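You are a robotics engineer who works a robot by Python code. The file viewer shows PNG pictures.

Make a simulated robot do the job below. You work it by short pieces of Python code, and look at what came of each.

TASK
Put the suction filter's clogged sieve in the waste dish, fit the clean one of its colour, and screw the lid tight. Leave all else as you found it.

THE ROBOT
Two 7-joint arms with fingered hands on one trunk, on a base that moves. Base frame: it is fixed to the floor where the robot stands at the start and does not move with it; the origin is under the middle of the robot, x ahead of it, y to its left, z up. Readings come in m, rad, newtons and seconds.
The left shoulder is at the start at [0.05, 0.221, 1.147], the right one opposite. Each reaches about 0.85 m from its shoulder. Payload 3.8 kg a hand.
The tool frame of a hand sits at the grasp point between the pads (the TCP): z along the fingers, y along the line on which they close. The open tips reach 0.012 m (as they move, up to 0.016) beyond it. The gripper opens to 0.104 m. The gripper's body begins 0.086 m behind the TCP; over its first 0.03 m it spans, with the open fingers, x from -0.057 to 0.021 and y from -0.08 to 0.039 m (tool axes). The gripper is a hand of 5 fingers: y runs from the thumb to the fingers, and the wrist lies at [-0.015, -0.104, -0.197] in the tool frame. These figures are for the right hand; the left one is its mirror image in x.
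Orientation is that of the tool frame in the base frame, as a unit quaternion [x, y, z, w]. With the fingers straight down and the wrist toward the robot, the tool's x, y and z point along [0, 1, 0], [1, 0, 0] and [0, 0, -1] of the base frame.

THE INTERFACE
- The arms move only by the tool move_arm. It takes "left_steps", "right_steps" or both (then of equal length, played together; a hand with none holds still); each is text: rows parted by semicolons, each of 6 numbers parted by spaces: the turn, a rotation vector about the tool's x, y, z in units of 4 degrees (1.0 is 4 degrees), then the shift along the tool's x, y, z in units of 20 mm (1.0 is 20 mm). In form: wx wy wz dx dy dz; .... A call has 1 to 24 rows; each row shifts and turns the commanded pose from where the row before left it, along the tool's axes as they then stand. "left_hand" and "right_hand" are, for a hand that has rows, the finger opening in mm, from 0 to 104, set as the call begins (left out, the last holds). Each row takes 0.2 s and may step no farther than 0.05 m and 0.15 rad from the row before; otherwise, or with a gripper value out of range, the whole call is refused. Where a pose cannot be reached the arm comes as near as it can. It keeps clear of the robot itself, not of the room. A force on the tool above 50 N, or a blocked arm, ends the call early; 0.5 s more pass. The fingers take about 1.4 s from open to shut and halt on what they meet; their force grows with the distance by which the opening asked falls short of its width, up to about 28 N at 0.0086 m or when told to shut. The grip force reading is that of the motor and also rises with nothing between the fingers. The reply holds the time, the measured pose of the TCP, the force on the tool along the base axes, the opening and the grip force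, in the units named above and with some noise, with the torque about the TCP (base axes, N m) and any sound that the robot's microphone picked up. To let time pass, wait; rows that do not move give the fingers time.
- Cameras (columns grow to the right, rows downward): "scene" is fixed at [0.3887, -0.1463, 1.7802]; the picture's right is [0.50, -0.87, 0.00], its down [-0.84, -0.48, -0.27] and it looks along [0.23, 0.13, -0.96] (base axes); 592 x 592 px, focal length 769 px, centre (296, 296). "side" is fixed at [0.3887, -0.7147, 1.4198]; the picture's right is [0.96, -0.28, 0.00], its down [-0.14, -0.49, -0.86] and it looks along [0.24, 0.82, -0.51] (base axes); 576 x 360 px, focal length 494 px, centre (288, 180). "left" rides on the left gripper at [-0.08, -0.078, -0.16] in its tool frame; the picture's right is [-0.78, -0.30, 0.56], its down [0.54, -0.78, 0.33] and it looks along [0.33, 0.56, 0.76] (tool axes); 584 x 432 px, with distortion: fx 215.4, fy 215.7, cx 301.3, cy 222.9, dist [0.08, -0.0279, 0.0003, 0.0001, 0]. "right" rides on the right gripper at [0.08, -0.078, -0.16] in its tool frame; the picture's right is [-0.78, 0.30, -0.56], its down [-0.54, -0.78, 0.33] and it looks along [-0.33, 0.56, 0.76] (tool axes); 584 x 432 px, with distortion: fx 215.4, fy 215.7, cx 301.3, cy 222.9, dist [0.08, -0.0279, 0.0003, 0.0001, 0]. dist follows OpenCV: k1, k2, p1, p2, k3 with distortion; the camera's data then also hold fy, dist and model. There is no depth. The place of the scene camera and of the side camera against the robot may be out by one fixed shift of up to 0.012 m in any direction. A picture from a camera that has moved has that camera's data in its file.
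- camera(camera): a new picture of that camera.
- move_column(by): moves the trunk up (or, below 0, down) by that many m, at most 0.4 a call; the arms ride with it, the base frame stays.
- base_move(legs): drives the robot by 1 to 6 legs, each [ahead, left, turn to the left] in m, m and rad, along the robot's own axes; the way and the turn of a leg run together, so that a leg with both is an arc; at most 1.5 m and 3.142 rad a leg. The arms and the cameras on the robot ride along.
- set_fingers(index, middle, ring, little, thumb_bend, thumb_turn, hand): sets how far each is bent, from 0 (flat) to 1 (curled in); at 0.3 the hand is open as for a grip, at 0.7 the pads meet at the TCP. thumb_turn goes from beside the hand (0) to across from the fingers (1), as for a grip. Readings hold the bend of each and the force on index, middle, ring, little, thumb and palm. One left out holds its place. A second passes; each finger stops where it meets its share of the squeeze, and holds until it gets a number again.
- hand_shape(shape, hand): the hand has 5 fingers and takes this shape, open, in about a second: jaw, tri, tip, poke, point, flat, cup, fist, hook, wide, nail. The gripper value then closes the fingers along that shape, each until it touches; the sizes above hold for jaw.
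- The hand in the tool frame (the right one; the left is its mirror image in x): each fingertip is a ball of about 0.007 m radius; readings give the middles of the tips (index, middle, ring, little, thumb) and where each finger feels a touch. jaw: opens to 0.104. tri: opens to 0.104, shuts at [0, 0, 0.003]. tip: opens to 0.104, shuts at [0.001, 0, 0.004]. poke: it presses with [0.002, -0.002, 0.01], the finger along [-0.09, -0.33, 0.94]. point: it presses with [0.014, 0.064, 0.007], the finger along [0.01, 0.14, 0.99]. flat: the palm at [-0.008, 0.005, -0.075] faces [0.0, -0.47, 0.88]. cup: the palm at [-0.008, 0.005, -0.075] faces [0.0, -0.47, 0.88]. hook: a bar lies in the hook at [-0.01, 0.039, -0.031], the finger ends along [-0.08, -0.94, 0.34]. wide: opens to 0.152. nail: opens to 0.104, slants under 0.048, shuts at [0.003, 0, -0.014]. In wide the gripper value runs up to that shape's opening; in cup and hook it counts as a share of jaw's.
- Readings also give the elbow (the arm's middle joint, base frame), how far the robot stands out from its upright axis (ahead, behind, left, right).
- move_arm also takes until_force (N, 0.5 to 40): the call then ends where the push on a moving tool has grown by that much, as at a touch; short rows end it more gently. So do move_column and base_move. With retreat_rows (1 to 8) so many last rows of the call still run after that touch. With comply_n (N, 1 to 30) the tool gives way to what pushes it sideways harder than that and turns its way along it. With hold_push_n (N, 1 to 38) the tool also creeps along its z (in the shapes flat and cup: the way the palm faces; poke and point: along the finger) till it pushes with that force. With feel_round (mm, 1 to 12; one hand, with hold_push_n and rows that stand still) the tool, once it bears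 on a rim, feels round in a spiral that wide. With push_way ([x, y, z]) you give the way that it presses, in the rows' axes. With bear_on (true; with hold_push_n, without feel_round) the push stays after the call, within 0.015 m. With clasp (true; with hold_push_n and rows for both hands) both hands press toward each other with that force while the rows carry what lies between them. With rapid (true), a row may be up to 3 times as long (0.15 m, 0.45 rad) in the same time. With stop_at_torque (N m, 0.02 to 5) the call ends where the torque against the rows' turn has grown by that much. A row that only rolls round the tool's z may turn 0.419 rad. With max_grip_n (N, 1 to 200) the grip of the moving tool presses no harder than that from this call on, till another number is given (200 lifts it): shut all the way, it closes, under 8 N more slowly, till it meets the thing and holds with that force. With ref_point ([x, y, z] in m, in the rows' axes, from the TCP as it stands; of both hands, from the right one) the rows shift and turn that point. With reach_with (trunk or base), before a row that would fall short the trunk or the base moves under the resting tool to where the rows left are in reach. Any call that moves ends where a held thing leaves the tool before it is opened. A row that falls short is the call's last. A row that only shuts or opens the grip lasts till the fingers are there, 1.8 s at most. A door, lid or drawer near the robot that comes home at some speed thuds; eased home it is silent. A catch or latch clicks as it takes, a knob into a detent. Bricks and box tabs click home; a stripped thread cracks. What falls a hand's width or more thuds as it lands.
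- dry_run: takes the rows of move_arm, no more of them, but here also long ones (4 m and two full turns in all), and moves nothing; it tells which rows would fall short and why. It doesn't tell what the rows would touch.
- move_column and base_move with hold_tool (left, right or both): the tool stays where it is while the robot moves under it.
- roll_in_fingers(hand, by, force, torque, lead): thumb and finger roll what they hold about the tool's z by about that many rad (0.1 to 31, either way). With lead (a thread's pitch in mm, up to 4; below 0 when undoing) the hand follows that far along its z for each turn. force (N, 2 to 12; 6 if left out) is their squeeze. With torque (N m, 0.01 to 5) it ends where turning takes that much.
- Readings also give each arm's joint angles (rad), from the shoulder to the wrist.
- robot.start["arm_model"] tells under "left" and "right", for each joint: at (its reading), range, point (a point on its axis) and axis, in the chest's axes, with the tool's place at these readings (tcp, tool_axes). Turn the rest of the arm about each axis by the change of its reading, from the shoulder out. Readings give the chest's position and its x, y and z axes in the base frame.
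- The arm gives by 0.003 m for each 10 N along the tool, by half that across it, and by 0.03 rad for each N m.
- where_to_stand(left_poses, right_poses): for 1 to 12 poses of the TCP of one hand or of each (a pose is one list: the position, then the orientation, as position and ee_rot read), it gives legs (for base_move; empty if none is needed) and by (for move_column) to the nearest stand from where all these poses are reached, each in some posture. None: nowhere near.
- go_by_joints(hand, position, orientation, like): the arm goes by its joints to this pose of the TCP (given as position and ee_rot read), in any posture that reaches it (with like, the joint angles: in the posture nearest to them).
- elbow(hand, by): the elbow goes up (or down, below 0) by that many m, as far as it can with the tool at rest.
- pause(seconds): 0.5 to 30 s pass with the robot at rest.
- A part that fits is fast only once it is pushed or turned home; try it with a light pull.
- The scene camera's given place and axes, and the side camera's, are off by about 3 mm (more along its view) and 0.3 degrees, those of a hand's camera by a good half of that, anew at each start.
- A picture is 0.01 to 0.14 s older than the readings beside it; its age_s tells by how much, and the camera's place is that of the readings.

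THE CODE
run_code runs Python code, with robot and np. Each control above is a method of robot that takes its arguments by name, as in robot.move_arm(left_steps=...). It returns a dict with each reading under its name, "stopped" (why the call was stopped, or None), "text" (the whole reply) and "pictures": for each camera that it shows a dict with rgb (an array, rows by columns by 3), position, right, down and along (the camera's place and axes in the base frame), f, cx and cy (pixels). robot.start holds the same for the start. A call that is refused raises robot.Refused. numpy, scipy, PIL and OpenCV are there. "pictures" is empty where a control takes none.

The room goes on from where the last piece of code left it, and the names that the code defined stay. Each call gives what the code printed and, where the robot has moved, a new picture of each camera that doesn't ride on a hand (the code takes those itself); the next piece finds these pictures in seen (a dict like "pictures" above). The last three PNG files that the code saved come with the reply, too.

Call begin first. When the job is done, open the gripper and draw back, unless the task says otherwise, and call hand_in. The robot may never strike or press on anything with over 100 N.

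Request:
begin()

```text
The code runs in /workdir/runs/start0.
t: 0.0
left_position: [0.4684, 0.1332, 1.1252]
left_ee_rot: [0.707, 0.708, -0.001, 0.0]
left_force: [-0.2, 0.0, 0.1]
left_wrist_torque: [-0.04, 0.01, 0.0]
left_width: 0.1038
left_grip_force: 0.0
left_shape: jaw
left_bend: [0.3, 0.3, 0.3, 0.3, 0.3, 0.97]
left_finger forces: [0.1, 0.0, 0.0, 0.1, 0.1, 0.0]
left_fingertips: [[-0.0062, 0.0578, 0.0031], [0.0114, 0.0591, 0.0039], [0.0282, 0.0606, 0.0001], [0.0428, 0.0571, -0.0183], [0.0007, -0.0592, 0.0019]]
left_joint angles: [1.538, 0.733, -0.812, 2.079, 1.103, -1.944, 1.028]
left_elbow: [0.2802, 0.3994, 1.1269]
right_position: [0.4685, -0.2401, 1.1084]
right_ee_rot: [0.707, 0.707, 0.0, 0.001]
right_force: [0.2, 0.8, 0.0]
right_wrist_torque: [0.0, -0.01, -0.03]
right_width: 0.1034
right_grip_force: 0.1
right_shape: jaw
right_bend: [0.3, 0.3, 0.3, 0.3, 0.3, 0.97]
right_finger forces: [0.1, 0.0, 0.0, 0.0, 0.1, 0.0]
right_fingertips: [[0.0059, 0.0576, 0.0037], [-0.0122, 0.059, 0.0039], [-0.0284, 0.0591, -0.0002], [-0.0428, 0.0567, -0.0193], [-0.0002, -0.0584, 0.0005]]
right_joint angles: [-0.042, 2.135, 0.527, 2.131, 1.71, -1.061, 0.887]
right_elbow: [0.108, -0.4611, 1.3074]
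trunk travel left (down, up): [-0.225, 0.231]
robot x, y, heading: [-0.0004, 0.001, 0.001]
stands out: [0.545, 0.316, 0.476, 0.54]
chest position: [0.0113, 0.0, 1.1533]
chest axes: [[0.99, 0.0, -0.1411], [0.0, 1.0, 0.0], [0.1411, 0.0, 0.99]]
at 0 s; pictures: scene, side
```

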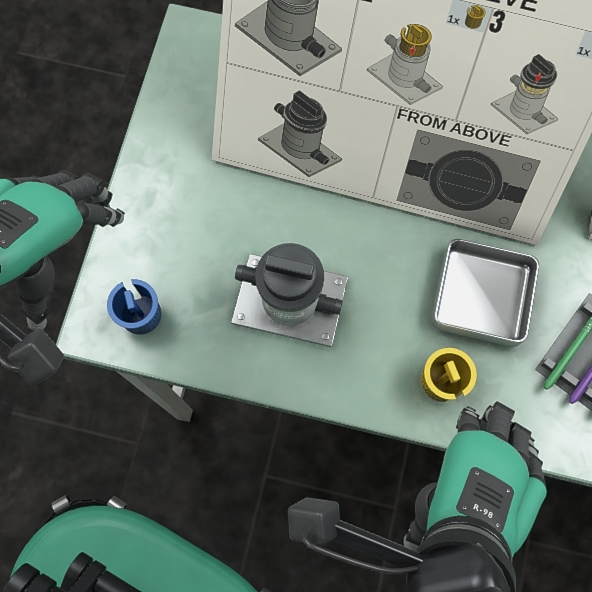

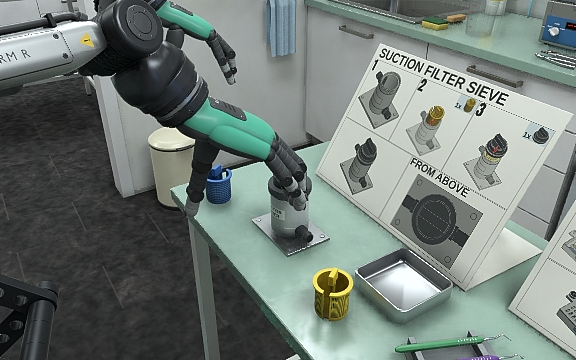

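```python
from PIL import Image
import cv2
print(robot.start.keys())
def save(p,name,s=1,box=None):
    a=p['rgb'] if isinstance(p,dict) else p
    im=Image.fromarray(np.asarray(a).astype(np.uint8))
    if box: im=im.crop(box)
    im=im.resize((int(im.width*s),int(im.height*s)),Image.LANCZOS)
    im.save(name)
for k,v in robot.start['pictures'].items():
    print(k,{a:b for a,b in v.items() if a!='rgb'})
print(robot.start['arm_model'])
def cam(n):
    r=robot.camera(camera=n)
    return r['pictures'][n]
L=cam('left');R=cam('right')
print({a:b for a,b in L.items() if a!='rgb'})
save(L,'l.png',2);save(R,'r.png',2)
save(robot.start['pictures']['side'],'s.png',4,(310,30,576,300))
```

```text
dict_keys(['stopped', 'text', 't', 'left_position', 'left_ee_rot', 'left_force', 'left_wrist_torque', 'left_width', 'left_grip_force', 'left_shape', 'left_bend', 'left_finger forces', 'left_fingertips', 'left_joint angles', 'left_elbow', 'right_position', 'right_ee_rot', 'right_force', 'right_wrist_torque', 'right_width', 'right_grip_force', 'right_shape', 'right_bend', 'right_finger forces', 'right_fingertips', 'right_joint angles', 'right_elbow', 'trunk travel left (down, up)', 'robot x, y, heading', 'stands out', 'chest position', 'chest axes', 'pictures', 'arm_model'])
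scene {'position': array([ 0.3887, -0.1463,  1.7802]), 'right': array([ 0.4959, -0.8684,  0.    ]), 'down': array([-0.8372, -0.4781, -0.2657]), 'along': array([ 0.2307,  0.1318, -0.9641]), 'f': 768.6, 'cx': 296.0, 'cy': 296.0, 'age_s': 0.099}
right {'position': array([ 0.392 , -0.1614,  1.2692]), 'right': array([ 0.2967, -0.7761,  0.5565]), 'down': array([-0.7769, -0.5351, -0.3321]), 'along': array([ 0.5554, -0.3337, -0.7616]), 'f': 215.4, 'cx': 301.3, 'cy': 222.9, 'fy': 215.7, 'dist': array([ 0.08  , -0.0279,  0.0003,  0.0001,  0.    ]), 'model': 'radial', 'age_s': 0.038}
left {'position': array([0.3916, 0.0531, 1.2846]), 'right': array([-0.295 , -0.7764, -0.5569]), 'down': array([-0.7784,  0.5333, -0.3311]), 'along': array([ 0.5541,  0.3359, -0.7617]), 'f': 215.4, 'cx': 301.3, 'cy': 222.9, 'fy': 215.7, 'dist': array([ 0.08  , -0.0279,  0.0003,  0.0001,  0.    ]), 'model': 'radial', 'age_s': 0.028}
side {'position': array([ 0.3887, -0.7147,  1.4198]), 'right': array([ 0.9589, -0.2838,  0.    ]), 'down': array([-0.1449, -0.4897, -0.8598]), 'along': array([ 0.244 ,  0.8245, -0.5106]), 'f': 494.5, 'cx': 288.0, 'cy': 180.0, 'age_s': 0.109}
{'left': {'at': [1.53711, 0.73234, -0.8121, 2.07869, 1.10322, -1.94412, 1.02765], 'range': [[-1.15192, 2.96706], [-0.40143, 2.56563], [-2.56563, 2.56563], [0.03491, 2.51327], [-2.86234, 2.86234], [-2.00713, 2.00713], [-3.00197, 3.00197]], 'point': [[0.0397, 0.1521, 0.0002], [0.0397, 0.2211, 0.0002], [0.1048, 0.2797, -0.002], [0.2718, 0.4004, 0.0128], [0.3069, 0.3263, 0.0847], [0.3253, 0.1486, 0.2182], [0.3642, 0.1486, 0.1794]], 'axis': [[0.0, -1.0, 0.0], [0.0334, 0.0, 0.9994], [-0.7433, -0.6686, 0.0249], [0.4355, -0.5117, -0.7406], [-0.0824, 0.7967, -0.5988], [-0.6039, -0.5178, -0.6059], [-0.7081, -0.0003, 0.7061]], 'slides': [False, False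, False, False, False, False, False], 'tcp': [0.4564, 0.1336, 0.0376], 'tool_axes': [[-0.001, 1.0, -0.0006], [0.9901, 0.0011, 0.1406], [0.1406, -0.0005, -0.9901]]}, 'right': {'at': [-0.04224, 2.13454, 0.52761, 2.13035, 1.70955, -1.06099, 0.88663], 'range': [[-1.15192, 2.96706], [-0.40143, 2.56563], [-2.56563, 2.56563], [0.03491, 2.51327], [-2.86234, 2.86234], [-2.00713, 2.00713], [-3.00197, 3.00197]], 'point': [[0.0397, -0.1521, 0.0002], [0.0397, -0.2211, 0.0002], [0.0417, -0.2951, 0.047], [0.0723, -0.4599, 0.1677], [0.1638, -0.4059, 0.192], [0.3277, -0.255, 0.2023], [0.3667, -0.2549, 0.1635]], 'axis': [[0.0, -1.0, 0.0], [-0.9991, 0.0, 0.042], [0.0224, -0.8452, 0.5339], [-0.4724, 0.4617, 0.7508], [0.7348, 0.6767, 0.0462], [0.5474, -0.6319, 0.5487], [0.7082, 0.0004, -0.706]], 'slides': [False, False, False, False, False, False, False], 'tcp': [0.4589, -0.2399, 0.0217], 'tool_axes': [[-0.0005, 1.0, 0.0001], [0.99, 0.0005, 0.1407], [0.1407, 0.0002, -0.99]]}}
{'position': array([0.3916, 0.0531, 1.2846]), 'right': array([-0.295 , -0.7764, -0.5569]), 'down': array([-0.7784,  0.5333, -0.3311]), 'along': array([ 0.5541,  0.3359, -0.7617]), 'f': 215.4, 'cx': 301.3, 'cy': 222.9, 'fy': 215.7, 'dist': array([ 0.08  , -0.0279,  0.0003,  0.0001,  0.    ]), 'model': 'radial', 'age_s': 0.028}
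at 0 s; pictures: l.png, r.png, s.png
```

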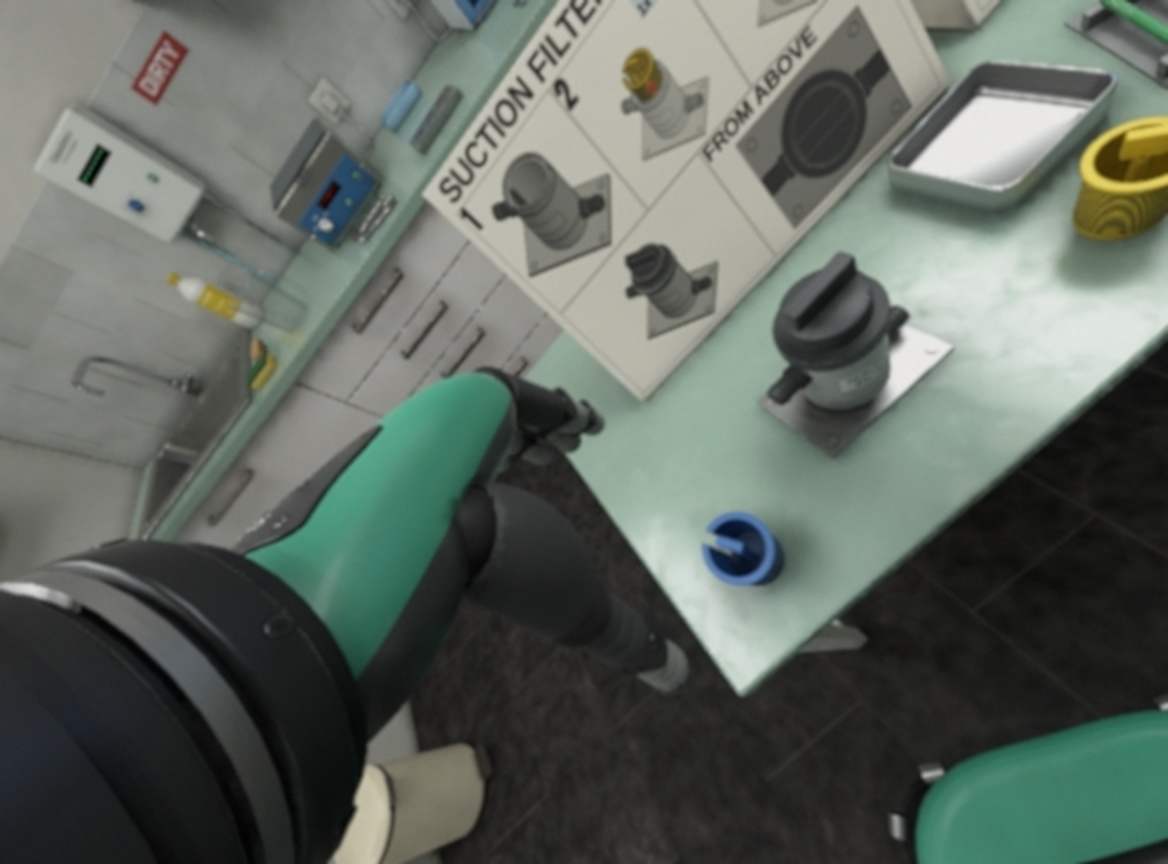

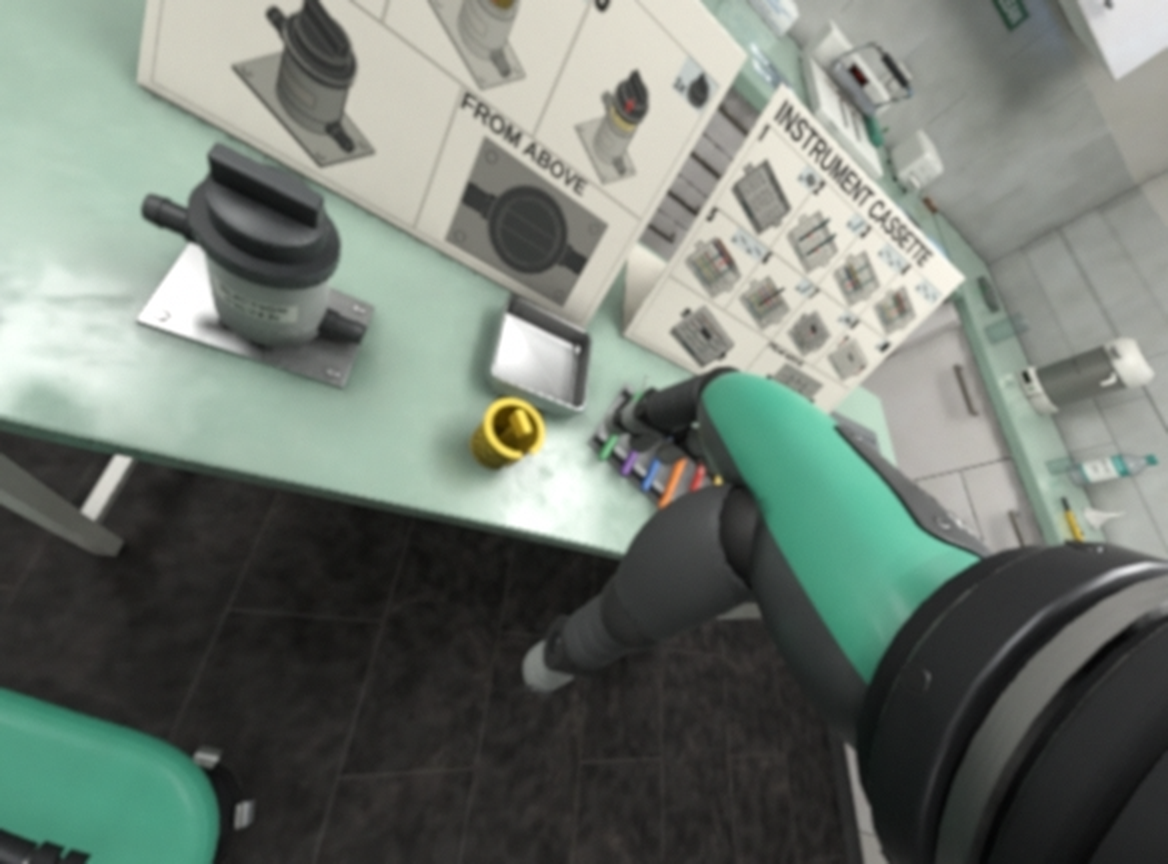

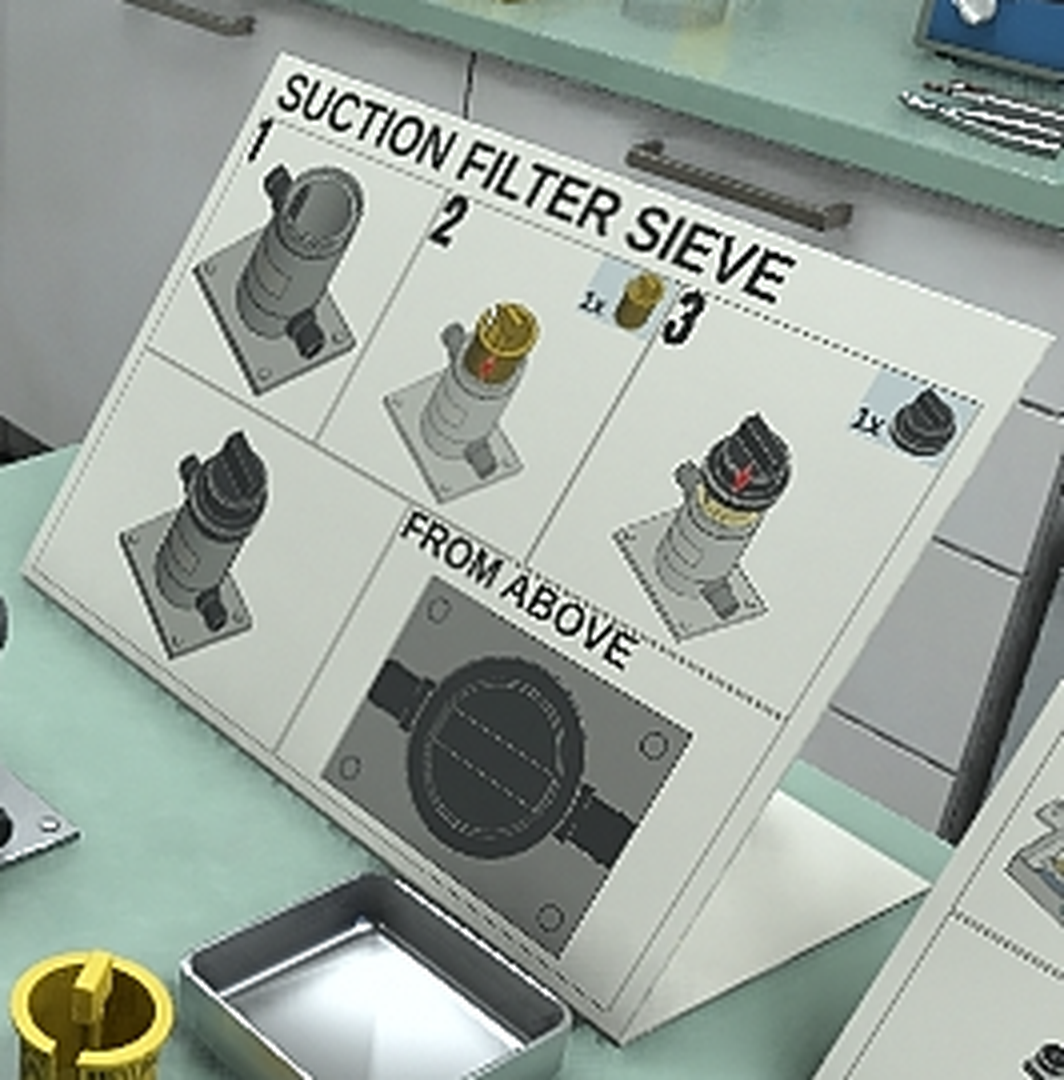

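```python
S0=robot.start['pictures']['scene'];D0=robot.start['pictures']['side']
save(S0,'a.png',7,(220,225,370,360))
save(D0,'b.png',5,(190,150,400,330))
im=Image.new('RGB',(1200,600))
a=Image.fromarray(S0['rgb']);
im.paste(a.crop((95,268,175,348)).resize((600,600),Image.LANCZOS),(0,0))
im.paste(a.crop((410,335,490,415)).resize((600,600),Image.LANCZOS),(600,0))
im.save('c.png')
```

```text
at 0 s; pictures: a.png, b.png, c.png
```

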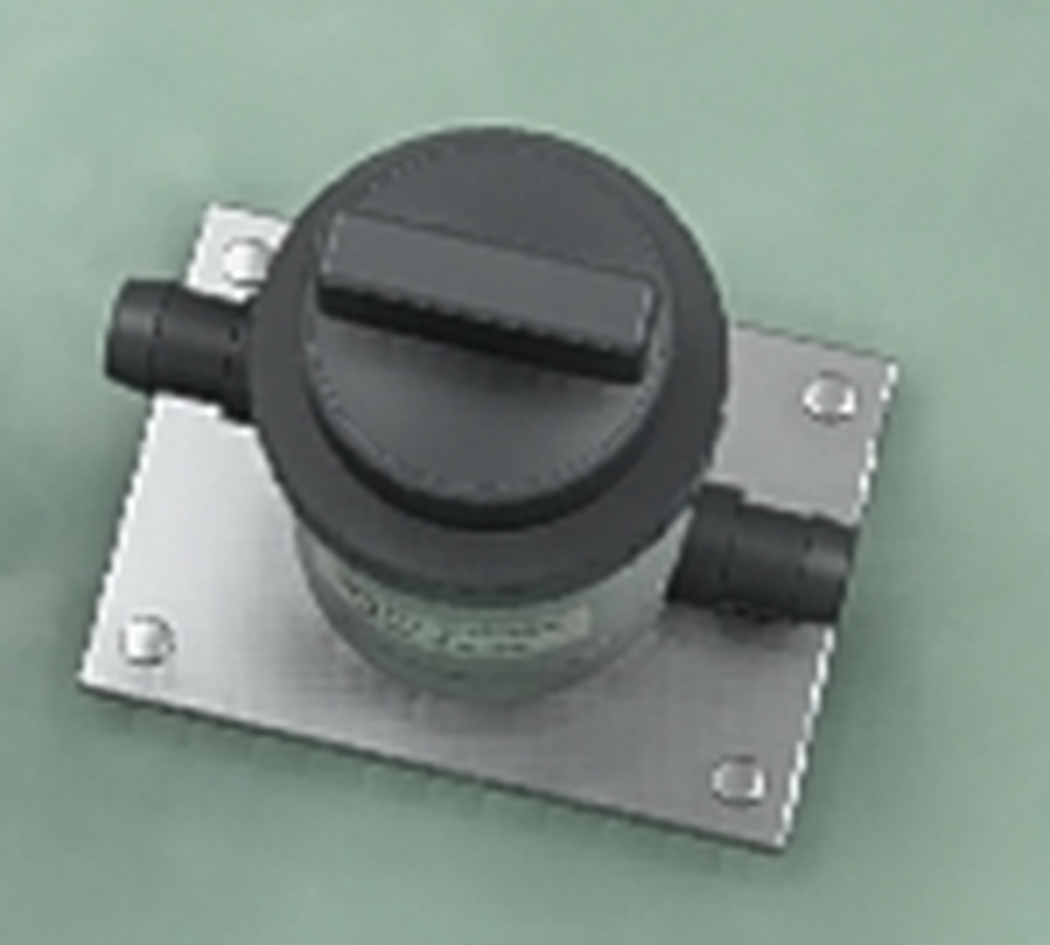

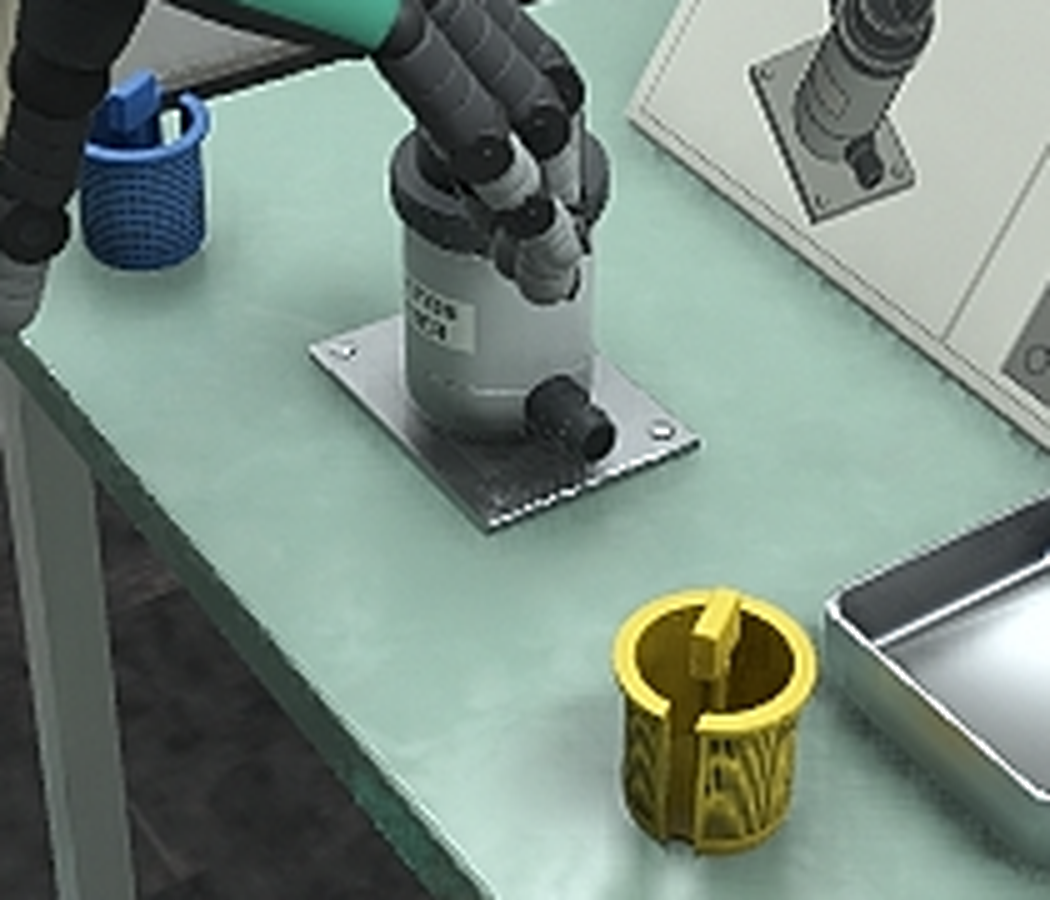

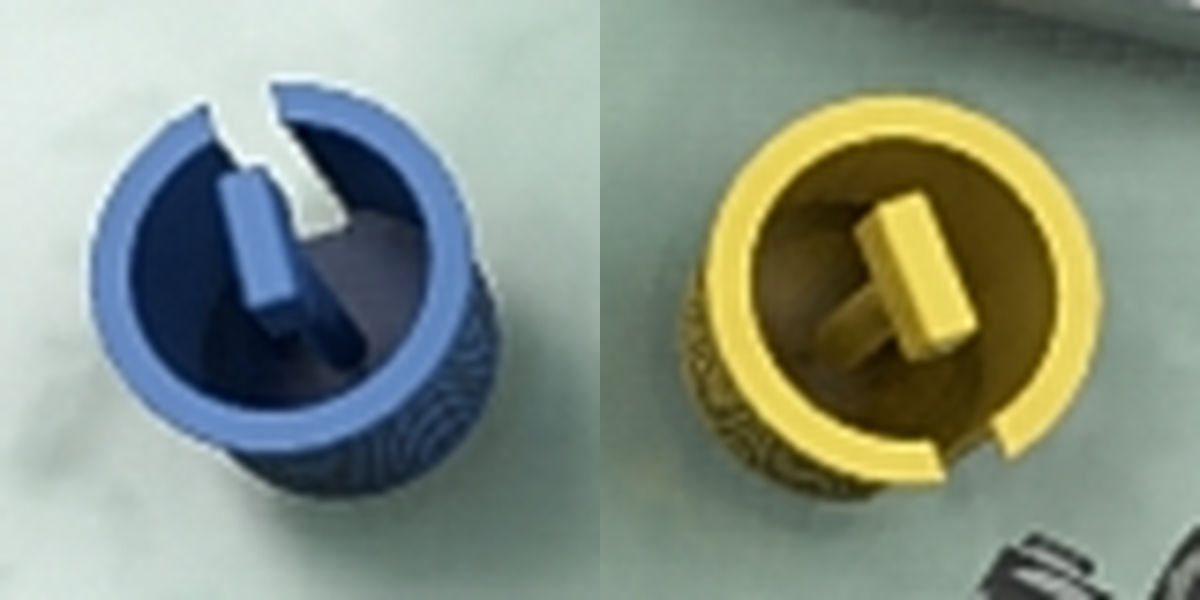

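```python
from scipy.spatial.transform import Rotation as Rot
from scipy.optimize import least_squares
np.set_printoptions(precision=4,suppress=True,linewidth=150)
def ray(p,u,v):
    if 'dist' in p:
        K=np.array([[p['f'],0,p['cx']],[0,p['fy'],p['cy']],[0,0,1.]])
        x,y=cv2.undistortPointsIter(np.array([[[u,v]]],float),K,np.array(p['dist']),None,None,(3,50,1e-9))[0,0]
    else: x,y=(u-p['cx'])/p['f'],(v-p['cy'])/p['f']
    d=x*np.array(p['right'])+y*np.array(p['down'])+np.array(p['along'])
    return np.array(p['position']),d/np.linalg.norm(d)
def proj(p,X):
    X=np.atleast_2d(X)-p['position']
    x=X@p['right']/(X@p['along']);y=X@p['down']/(X@p['along'])
    if 'dist' in p:
        k1,k2,p1,p2,k3=p['dist'];r2=x*x+y*y;s=1+k1*r2+k2*r2**2+k3*r2**3
        x,y=x*s+2*p1*x*y+p2*(r2+2*x*x),y*s+p1*(r2+2*y*y)+2*p2*x*y
    return np.stack([p['cx']+p['f']*x,p['cy']+p.get('fy',p['f'])*y],1)
def atz(p,u,v,z):
    o,d=ray(p,u,v);return o+d*(z-o[2])/d[2]
def tri(*obs):
    A=np.zeros((3,3));b=np.zeros(3);rs=[ray(*o) for o in obs]
    for o,d in rs:
        M=np.eye(3)-np.outer(d,d);A+=M;b+=M@o
    X=np.linalg.solve(A,b)
    return X,np.array([np.linalg.norm(np.cross(X-o,d)) for o,d in rs])
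L0,R0=L,R
print('plate NL',tri((S0,231.4,322.4),(D0,251.6,219.4)),tri((L0,417,227),(R0,68.5,160.5)))
print('plate NR',tri((S0,331.9,345.7),(D0,288,255.4)),tri((L0,476.5,174.5),(R0,172,193)))
print('plate FR',tri((S0,348.1,276.1),(D0,330.4,238)))
print('yellow top',tri((S0,410+(925-600)/7.5,335+268/7.5),(D0,190+717/5,150+615/5)),tri((S0,410+(925-600)/7.5,335+268/7.5),(R0,260.5,212)))
print('blue top',tri((S0,95+257/7.5,268+238/7.5),(D0,190+133/5,150+85/5)),tri((S0,95+257/7.5,268+238/7.5),(L0,363,273)))
print('lid bar',tri((S0,220+490/7,225+282/7),(L0,408.5,146),(R0,133,87)),tri((L0,408.5,146),(R0,133,87)))
im=Image.new('RGB',(1400,700))
im.paste(Image.fromarray(L0['rgb']).crop((370,115,490,235)).resize((700,700),Image.LANCZOS),(0,0))
im.paste(Image.fromarray(R0['rgb']).crop((60,65,200,205)).resize((700,700),Image.LANCZOS),(700,0))
im.save('c.png')
```

```text
plate NL (array([0.5366, 0.0264, 0.8875]), array([0.0009, 0.0009])) (array([0.5376, 0.0292, 0.881 ]), array([0.0002, 0.0002]))
plate NR (array([ 0.5719, -0.0915,  0.8864]), array([0.0012, 0.0012])) (array([ 0.5737, -0.0882,  0.874 ]), array([0.0026, 0.0026]))
plate FR (array([ 0.6571, -0.0668,  0.8863]), array([0.0013, 0.0013]))
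yellow top (array([ 0.5995, -0.2238,  0.9525]), array([0.001, 0.001])) (array([ 0.6025, -0.2246,  0.9367]), array([0.0005, 0.0005]))
blue top (array([0.4921, 0.1262, 0.9525]), array([0.0013, 0.0013])) (array([0.4949, 0.1365, 0.9276]), array([0.0022, 0.0022]))
lid bar (array([ 0.5978, -0.0162,  1.013 ]), array([0.0032, 0.0038, 0.0038])) (array([ 0.597 , -0.0145,  1.014 ]), array([0.0034, 0.0034]))
at 0 s; pictures: c.png
```

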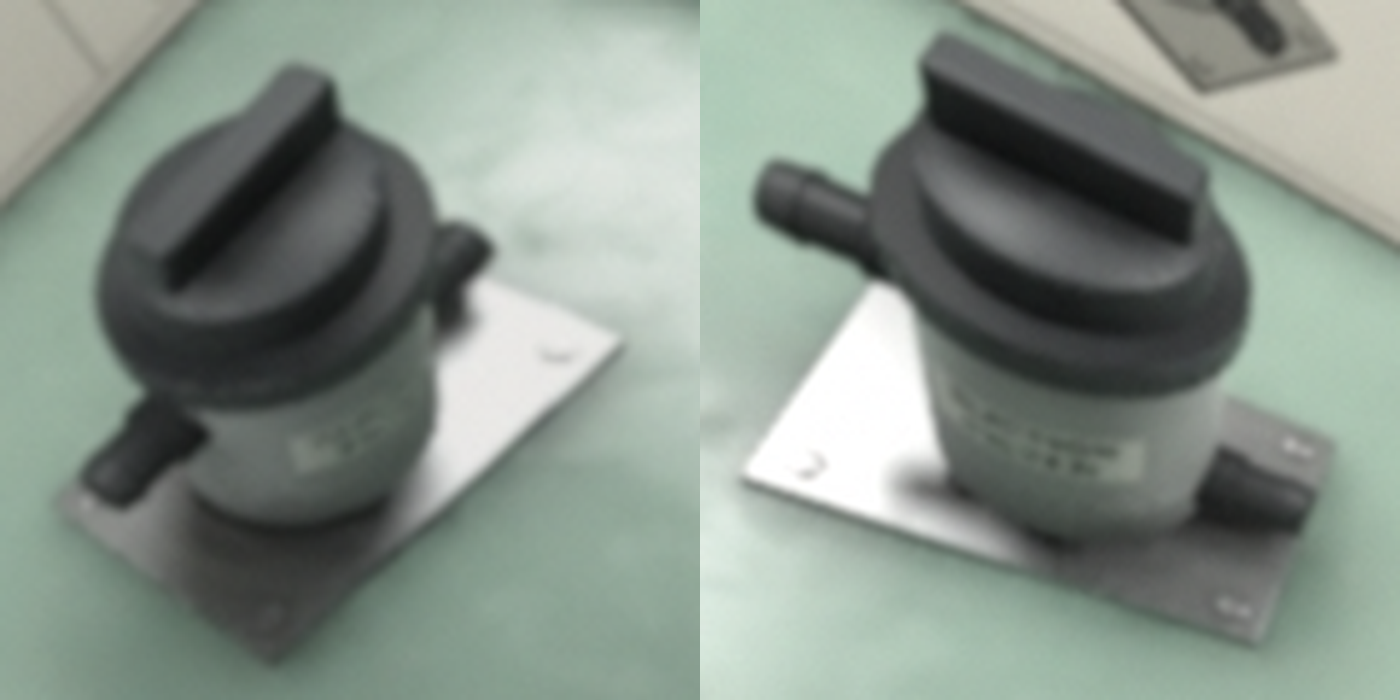

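```python
ST=dict(robot.start)
def upd(r):
    global ST
    ST={**ST,**{k:v for k,v in r.items() if k!='pictures'}};return r
def pose(h): return np.array(ST[h+'_position']),Rot.from_quat(ST[h+'_ee_rot'])
RD=Rot.from_matrix(np.array([[0,1,0],[1,0,0],[0,0,-1.]]).T)
def Ry(deg): return Rot.from_euler('z',deg,degrees=True)*RD
def yawof(R): 
    y=R.as_matrix()[:,1];return np.degrees(np.arctan2(y[1],y[0]))
def mkrows(p0,R0,wps,step=0.03,astep=0.12):
    rows=[]
    for p1,R1 in wps:
        p1=np.array(p1,float);w=(R0.inv()*R1).as_rotvec()
        n=max(1,int(np.ceil(max(np.linalg.norm(p1-p0)/step,np.linalg.norm(w)/astep))))
        for i in range(n):
            Ri=R0*Rot.from_rotvec(w*i/n)
            d=Ri.inv().apply((p1-p0)/n)
            rows.append(np.r_[np.degrees(w/n)/4,d/0.02])
        p0,R0=p1,R1
    return rows
def txt(rows): return '; '.join(' '.join('%.4f'%x for x in r) for r in rows)
def show(h,r=None):
    p,R=pose(h);z=R.as_matrix()[:,2]
    print(h,'t',ST['t'],'p',p,'yaw %.1f'%yawof(R),'z',z.round(3),'F',ST[h+'_force'],'T',ST[h+'_wrist_torque'],'w',ST[h+'_width'],'g',ST[h+'_grip_force'],'ff',ST[h+'_finger forces'],'stop',ST['stopped'])
    for l in ST['text'].split('\n'):
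        if any(k in l.lower() for k in ['sound','short','click','thud','heard']): print('   ',l)
def rowsdo(h,rows,grip=None,**kw):
    r=None
    for i in range(0,len(rows),24):
        a={h+'_steps':txt(rows[i:i+24])}
        if grip is not None: a[h+'_hand']=grip
        r=upd(robot.move_arm(**a,**kw))
        if r['stopped']: break
    return r
def go(h,p=None,R=None,grip=None,step=0.03,astep=0.12,quiet=False,**kw):
    p0,R0=pose(h)
    if p is None:p=p0
    if R is None:R=R0
    r=rowsdo(h,mkrows(p0,R0,[(p,R)],step,astep),grip,**kw)
    if not quiet: show(h)
    return r
def dry(h,wps,step=0.5,astep=0.5):
    p0,R0=pose(h)
    r=robot.dry_run(**{h+'_steps':txt(mkrows(p0,R0,wps,step,astep))})
    print(r['text'])
C=np.array([0.597,-0.018,1.01])
dry('right',[(C+[0,0,.08],Ry(16))]+[(C,Ry(a)) for a in range(16,200,15)])
dry('right',[(C+[0,0,.08],Ry(16))]+[(C,Ry(a)) for a in range(16,-130,-15)])
```

```text
right hand would fall short: row 1, 2, 3, 4, 5, 6, 7, 8, 9, 10, 11, 12, 13, 14 (row 1: joint 2 at its end (1 is at the shoulder); short by 0.038 m and 0.035 rad; no clear posture reaches the last pose from here; it does with the base 0.2 m ahead and 0.0 to the left; with reach_with the robot looks for a place from which the rows are in reach)
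right fingertips at the last pose, as now bent (base frame): [[0.543, -0.039, 1.008], [0.537, -0.023, 1.007], [0.532, -0.007, 1.011], [0.53, 0.008, 1.03], [0.653, -0.001, 1.009]]
right hand would fall short: row 1, 2, 3, 4, 5, 6, 7, 8, 9, 10, 11 (row 1: joint 2 at its end (1 is at the shoulder); short by 0.038 m and 0.035 rad; no clear posture reaches the last pose from here; it does with the base 0.1 m ahead and 0.0 to the left; it does with the tool turned by [0.454, -0.262, 0.0] rad about the base axes; with reach_with the robot looks for a place from which the rows are in reach)
right fingertips at the last pose, as now bent (base frame): [[0.574, -0.071, 1.008], [0.559, -0.064, 1.007], [0.544, -0.056, 1.011], [0.532, -0.047, 1.03], [0.625, 0.034, 1.009]]
at 0 s; pictures: scene, side
```

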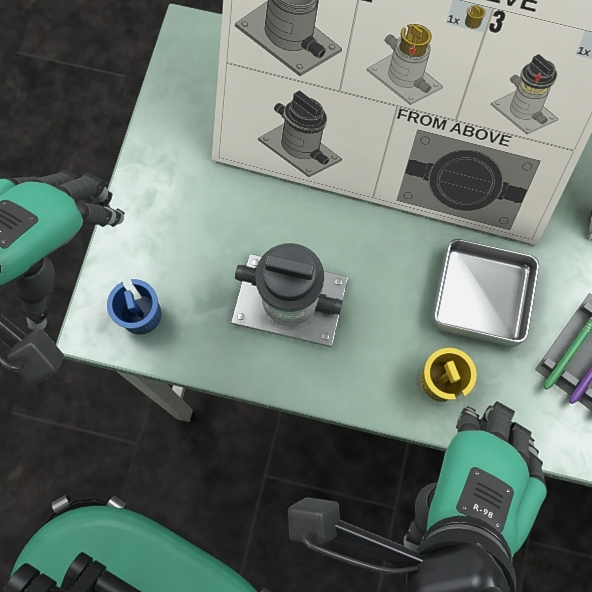

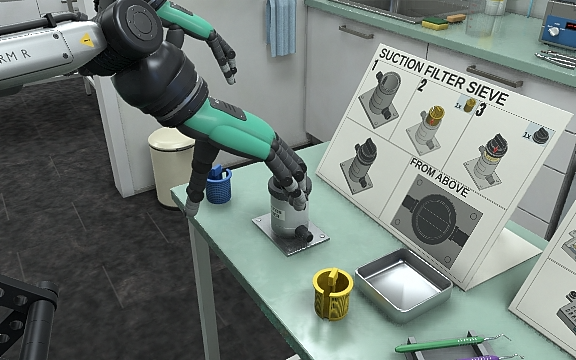

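```python
AM=robot.start['arm_model']
def chest():
    return np.array(ST['chest position']),np.array(ST['chest axes']).T
def fk(h,q,ch=None,pts=False):
    m=AM[h];Rr=np.eye(3);t=np.zeros(3);P=[]
    for i in range(7):
        a=np.array(m['axis'][i]);a/=np.linalg.norm(a);p=np.array(m['point'][i])
        P.append(Rr@p+t)
        Ri=cv2.Rodrigues(a*(q[i]-m['at'][i]))[0]
        t=t+Rr@(p-Ri@p);Rr=Rr@Ri
    cp,cR=ch or chest()
    p=cp+cR@(Rr@np.array(m['tcp'])+t);R=cR@Rr@np.array(m['tool_axes']).T
    if pts:return p,R,np.array([cp+cR@x for x in P])
    return p,R
print(fk('right',ST['right_joint angles'],pts=True))
def P7(p,R): return [float(x) for x in np.r_[p,R.as_quat()]]
Y=np.array([0.6,-0.224,0.94]);DI=np.array([0.72,-0.21,0.95])
for yaws in [(16,60,106),(-30,16,60,106),(16,60,106,150,196),(-74,-30,16,60,106)]:
    r=robot.where_to_stand(right_poses=[P7(C,Ry(a)) for a in yaws]+[P7(C+[0,0,.08],Ry(16))])
    print('R',yaws,r['text'])
    r=robot.where_to_stand(left_poses=[P7(C,Ry(32-a)) for a in yaws]+[P7(C+[0,0,.08],Ry(16))])
    print('L',yaws,r['text'])
for n,uv in dict(e1=(62,353),e2=(590,479),e3=(170,4),s1=(212,160),s2=(537,243)).items(): print(n,atz(S0,*uv,0.883))
for uv in [(455,239),(540,258),(522,346),(433,327)]: print('dish',atz(S0,*uv,0.91))
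print('sheet top',tri((D0,380,43),(L0,212,97)),tri((D0,573,113),(R0,372,27)))
```

```text
(array([ 0.4684, -0.2398,  1.1097]), array([[-0.0004,  1.    , -0.0013],
       [ 1.    ,  0.0005, -0.    ],
       [-0.    , -0.0013, -1.    ]]), array([[ 0.0506, -0.1521,  1.1479],
       [ 0.0506, -0.2211,  1.1479],
       [ 0.0592, -0.2951,  1.194 ],
       [ 0.1065, -0.4598,  1.3092],
       [ 0.2005, -0.4058,  1.3203],
       [ 0.3642, -0.2549,  1.3071],
       [ 0.3973, -0.2548,  1.2632]]))
R (16, 60, 106) legs: [[0.15, 0.0, 0.0]]
by: 0.0
L (16, 60, 106) legs: [[0.075, 0.0, 0.0]]
by: 0.0
R (-30, 16, 60, 106) legs: [[0.15, 0.0, 0.0]]
by: 0.0
L (-30, 16, 60, 106) legs: [[0.075, -0.075, 0.0]]
by: 0.0
R (16, 60, 106, 150, 196) legs: [[0.15, 0.0, 0.0], [0.0, 0.0, 0.262]]
by: 0.0
L (16, 60, 106, 150, 196) legs: [[0.225, -0.075, 0.0]]
by: 0.0
R (-74, -30, 16, 60, 106) legs: [[0.15, 0.0, 0.0]]
by: 0.0
L (-74, -30, 16, 60, 106) legs: [[0.15, -0.075, 0.0]]
by: 0.0
e1 [0.4048 0.1827 0.883 ]
e2 [ 0.5817 -0.4207  0.883 ]
e3 [0.8746 0.3275 0.883 ]
s1 [0.7063 0.1583 0.883 ]
s2 [ 0.8098 -0.2483  0.883 ]
dish [ 0.753  -0.1577  0.91  ]
dish [ 0.7817 -0.2563  0.91  ]
dish [ 0.6743 -0.2834  0.91  ]
dish [ 0.6434 -0.184   0.91  ]
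sheet top (array([0.8528, 0.1968, 1.1428]), array([0.0033, 0.0033])) (array([ 0.9564, -0.209 ,  1.1435]), array([0.0021, 0.0021]))
at 0 s; pictures: scene, side
```

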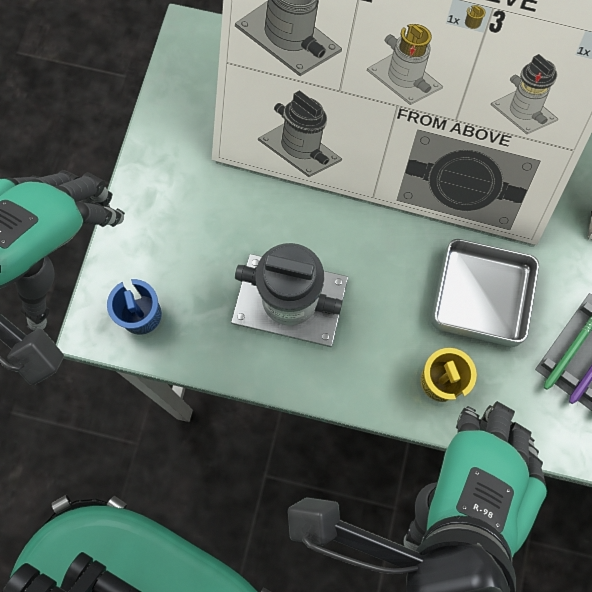

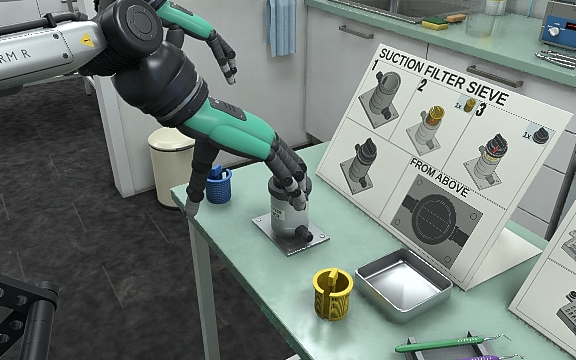

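```python
print(tri((L0,466,386),(R0,103,379),(S0,117,503)),tri((L0,448,413),(S0,60,505)))
print('leg foot',tri((S0,185,420),(R0,57,277)))
def ik(h,p,R,q0,ch=None):
    rg=np.array(AM[h]['range']);Rm=R.as_matrix()
    def f(q):
        a,b=fk(h,q,ch)
        return np.r_[(a-p)*10,cv2.Rodrigues(b@Rm.T)[0].ravel(),0.01*(q-q0)]
    s=least_squares(f,np.clip(q0,rg[:,0]+.06,rg[:,1]-.06),bounds=(rg[:,0]+.05,rg[:,1]-.05),max_nfev=40)
    return s.x,np.linalg.norm(s.fun[:6])
cp0,cR0=chest()
for fwd in (0.08,0.12,0.16):
  for dz in (0,0.1):
    Rb=Rot.from_euler('z',16,degrees=True).as_matrix()
    ch=(Rb@(cp0+[fwd,0,dz]),Rb@cR0)
    out=[]
    for seq in (range(16,230,15),range(16,-150,-15)):
        q=np.array(ST['right_joint angles']);last=None
        for a in seq:
            q,e=ik('right',C,Ry(a),q,ch)
            if e>0.01:break
            last=a
        out.append(last)
    print(fwd,dz,out)
```

```text
(array([ 0.443 , -0.1   ,  1.7756]), array([0.1017, 0.0609, 0.0711])) (array([0.1422, 0.2971, 0.0677]), array([0.0002, 0.0002]))
leg foot (array([ 0.4358,  0.1781, -0.0373]), array([0.0038, 0.0038]))
0.08 0 [166, -59]
0.08 0.1 [151, -44]
0.12 0 [196, -59]
0.12 0.1 [166, -59]
0.16 0 [None, None]
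0.16 0.1 [None, None]
at 0 s; pictures: none, as the robot has not moved
```

```python
r=upd(robot.base_move(legs=[[0,0,0.28],[0.11,0,0]]))
print(r['text'])
dry('right',[(C+[0,0,.08],Ry(16))]+[(C,Ry(a)) for a in range(16,215,15)])
dry('right',[(C+[0,0,.08],Ry(16))]+[(C,Ry(a)) for a in range(16,-130,-15)])
L1=cam('left');R1=cam('right');save(L1,'l.png',2);save(R1,'r.png',2)
```

```text
t: 3.1
left_position: [0.5152, 0.2899, 1.1249]
left_ee_rot: [0.6, 0.8, 0.0, 0.0]
left_force: [0.1, 0.1, -0.1]
left_wrist_torque: [-0.02, -0.02, -0.01]
left_width: 0.1038
left_grip_force: 0.0
left_shape: jaw
left_bend: [0.3, 0.3, 0.3, 0.3, 0.3, 0.97]
left_finger forces: [0.1, 0.1, 0.0, 0.1, 0.0, 0.0]
left_fingertips: [[-0.0062, 0.0578, 0.0031], [0.0114, 0.0591, 0.0039], [0.0282, 0.0606, 0.0001], [0.0428, 0.0571, -0.0183], [0.0007, -0.0592, 0.0019]]
left_joint angles: [1.536, 0.733, -0.812, 2.079, 1.103, -1.944, 1.028]
left_elbow: [0.2658, 0.4899, 1.1286]
right_position: [0.6206, -0.0691, 1.1088]
right_ee_rot: [0.6, 0.8, 0.0, 0.0]
right_force: [-0.6, 0.4, 0.1]
right_wrist_torque: [0.02, -0.01, 0.01]
right_width: 0.1034
right_grip_force: 0.1
right_shape: jaw
right_bend: [0.3, 0.3, 0.3, 0.3, 0.3, 0.97]
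right_finger forces: [0.0, 0.0, 0.1, 0.0, 0.0, 0.0]
right_fingertips: [[0.0059, 0.0576, 0.0037], [-0.0122, 0.059, 0.0039], [-0.0284, 0.0591, -0.0002], [-0.0428, 0.0567, -0.0193], [-0.0002, -0.0584, 0.0005]]
right_joint angles: [-0.044, 2.135, 0.529, 2.129, 1.71, -1.061, 0.887]
right_elbow: [0.3353, -0.3826, 1.3086]
trunk travel left (down, up): [-0.225, 0.231]
robot x, y, heading: [0.1079, 0.03, 0.281]
stands out: [0.544, 0.39, 0.476, 0.54]
chest position: [0.1125, 0.0341, 1.1519]
chest axes: [[0.9507, 0.2766, -0.1403], [-0.2794, 0.9602, 0.0], [0.1347, 0.0392, 0.9901]]
right hand would fall short: row 15 (row 15: joint 2, 6 at its end (1 is at the shoulder); short by 0.002 m and 0.14 rad; another posture of the arm reaches the last pose; with reach_with the robot looks for a place from which the rows are in reach)
right fingertips at the last pose, as now bent (base frame): [[0.551, -0.053, 1.007], [0.541, -0.039, 1.006], [0.532, -0.024, 1.01], [0.526, -0.01, 1.029], [0.648, 0.012, 1.008]]
right hand would fall short: row 9, 10, 11 (row 9: joint 2, 6 at its end (1 is at the shoulder); short by 0.001 m and 0.14 rad; another posture of the arm reaches the last pose; with reach_with the robot looks for a place from which the rows are in reach)
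right fingertips at the last pose, as now bent (base frame): [[0.575, -0.072, 1.007], [0.559, -0.064, 1.006], [0.544, -0.056, 1.01], [0.532, -0.047, 1.029], [0.626, 0.034, 1.008]]
at 3 s; pictures: scene, side, l.png, r.png
```

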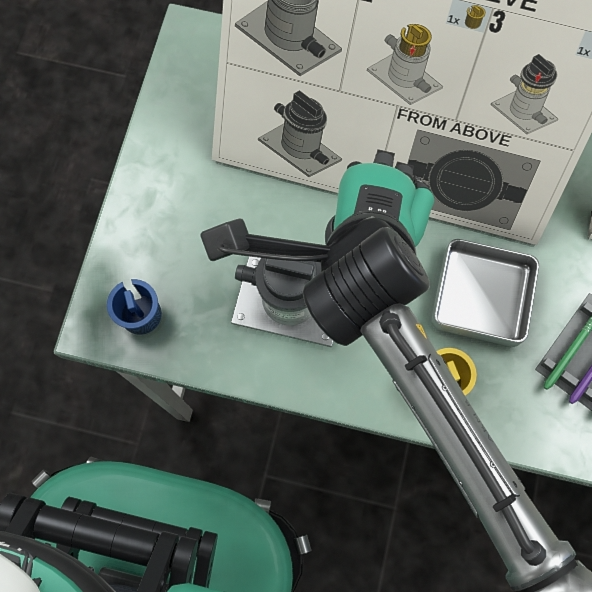

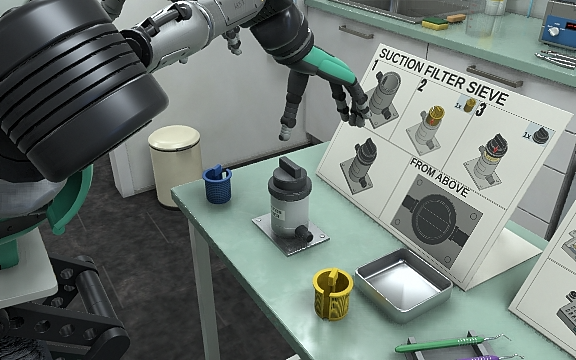

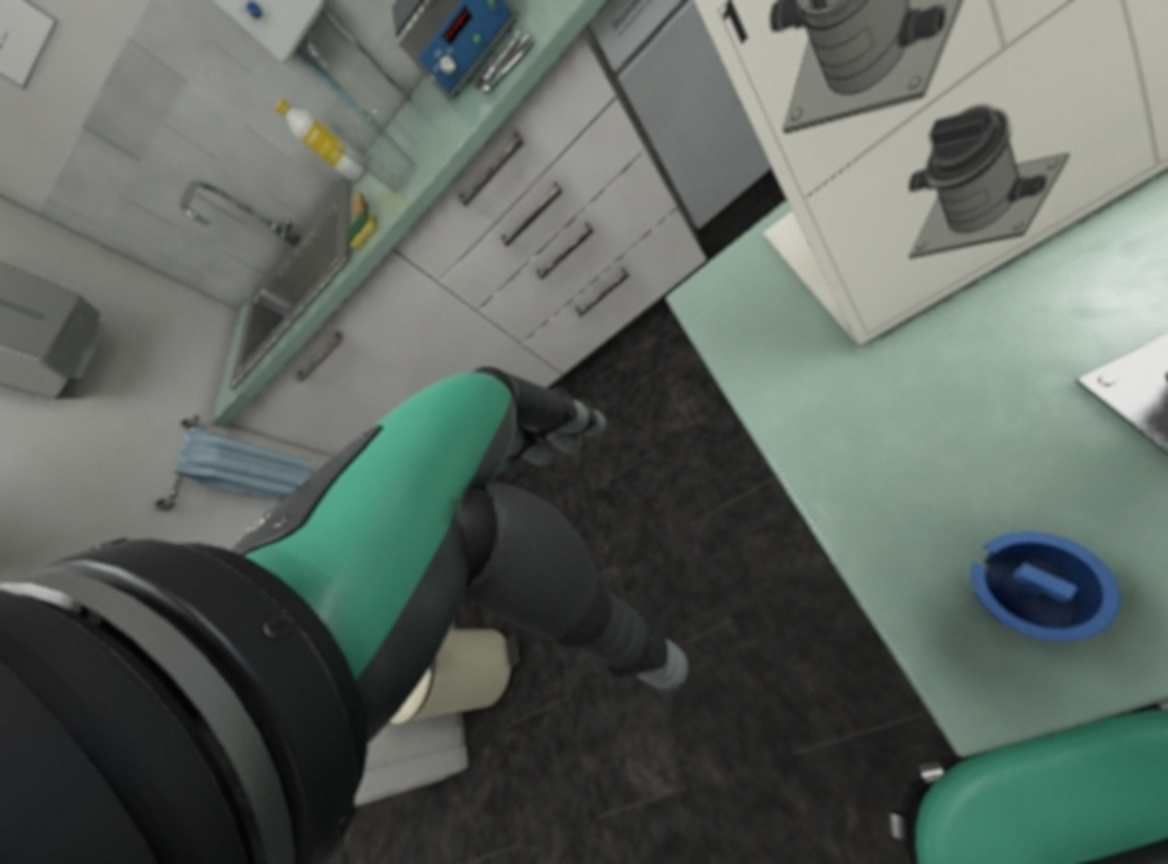

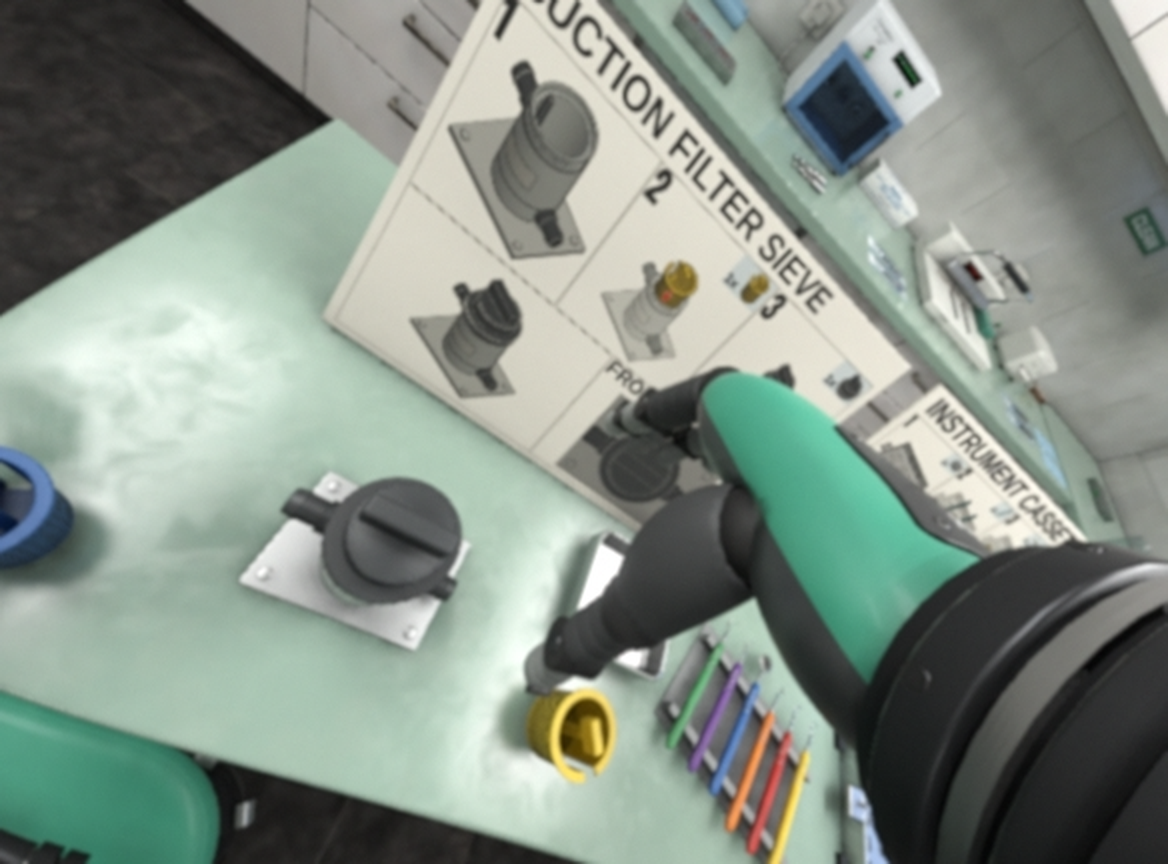

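```python
V={}
def snap(n='right'):
    r=robot.camera(camera=n);upd(r);p=r['pictures'][n]
    if n in('left','right'): p['tcp']=pose(n)
    return p
def crop(p,X,half=60,size=600):
    u,v=proj(p,X)[0];b=(int(u-half),int(v-half),int(u-half)+2*half,int(v-half)+2*half)
    return Image.fromarray(p['rgb']).crop(b).resize((size,size),Image.BICUBIC),b
def sheet(ims,name,cols=2):
    w,h=ims[0].size;rows=(len(ims)+cols-1)//cols
    im=Image.new('RGB',(w*cols,h*rows))
    for i,x in enumerate(ims): im.paste(x,((i%cols)*w,(i//cols)*h))
    im.save(name)
for a in (16,-50,80,150):
    go('right',[0.597,-0.018,1.06],Ry(a));robot.pause(seconds=0.5)
    V[a]=snap()
ims=[]
for a in V:
    im,b=crop(V[a],[0.597,-0.018,0.95],75,750);ims.append(im);print(a,b)
sheet(ims[:2],'a.png');sheet(ims[2:],'b.png')
```

```text
right t 4.4 p [ 0.598  -0.0186  1.06  ] yaw 16.1 z [ 0.  0. -1.] F [-0.6, 0.9, -1.6] T [0.03, 0.02, 0.0] w 0.1036 g 0.3 ff [0.0, 0.1, 0.0, 0.0, 0.1, 0.1] stop None
right t 7.4 p [ 0.5953 -0.0175  1.0615] yaw -50.1 z [ 0.001  0.003 -1.   ] F [-0.1, -0.4, -0.3] T [0.0, -0.01, -0.03] w 0.1036 g 0.0 ff [0.0, 0.0, 0.0, 0.1, 0.1, 0.0] stop None
right t 12.0 p [ 0.5974 -0.0187  1.0583] yaw 80.1 z [-0.    -0.004 -1.   ] F [0.5, -0.8, -0.2] T [-0.04, 0.04, 0.01] w 0.1036 g 0.1 ff [0.0, 0.0, 0.0, 0.1, 0.0, 0.0] stop None
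right t 15.3 p [ 0.598  -0.016   1.0602] yaw 149.7 z [-0.005  0.004 -1.   ] F [0.3, -0.2, 1.0] T [0.01, 0.0, 0.03] w 0.1036 g 0.1 ff [0.1, 0.0, 0.1, 0.1, 0.1, 0.0] stop None
16 (173, 204, 323, 354)
-50 (174, 205, 324, 355)
80 (174, 204, 324, 354)
150 (174, 204, 324, 354)
at 16 s; pictures: scene, side, a.png, b.png
```

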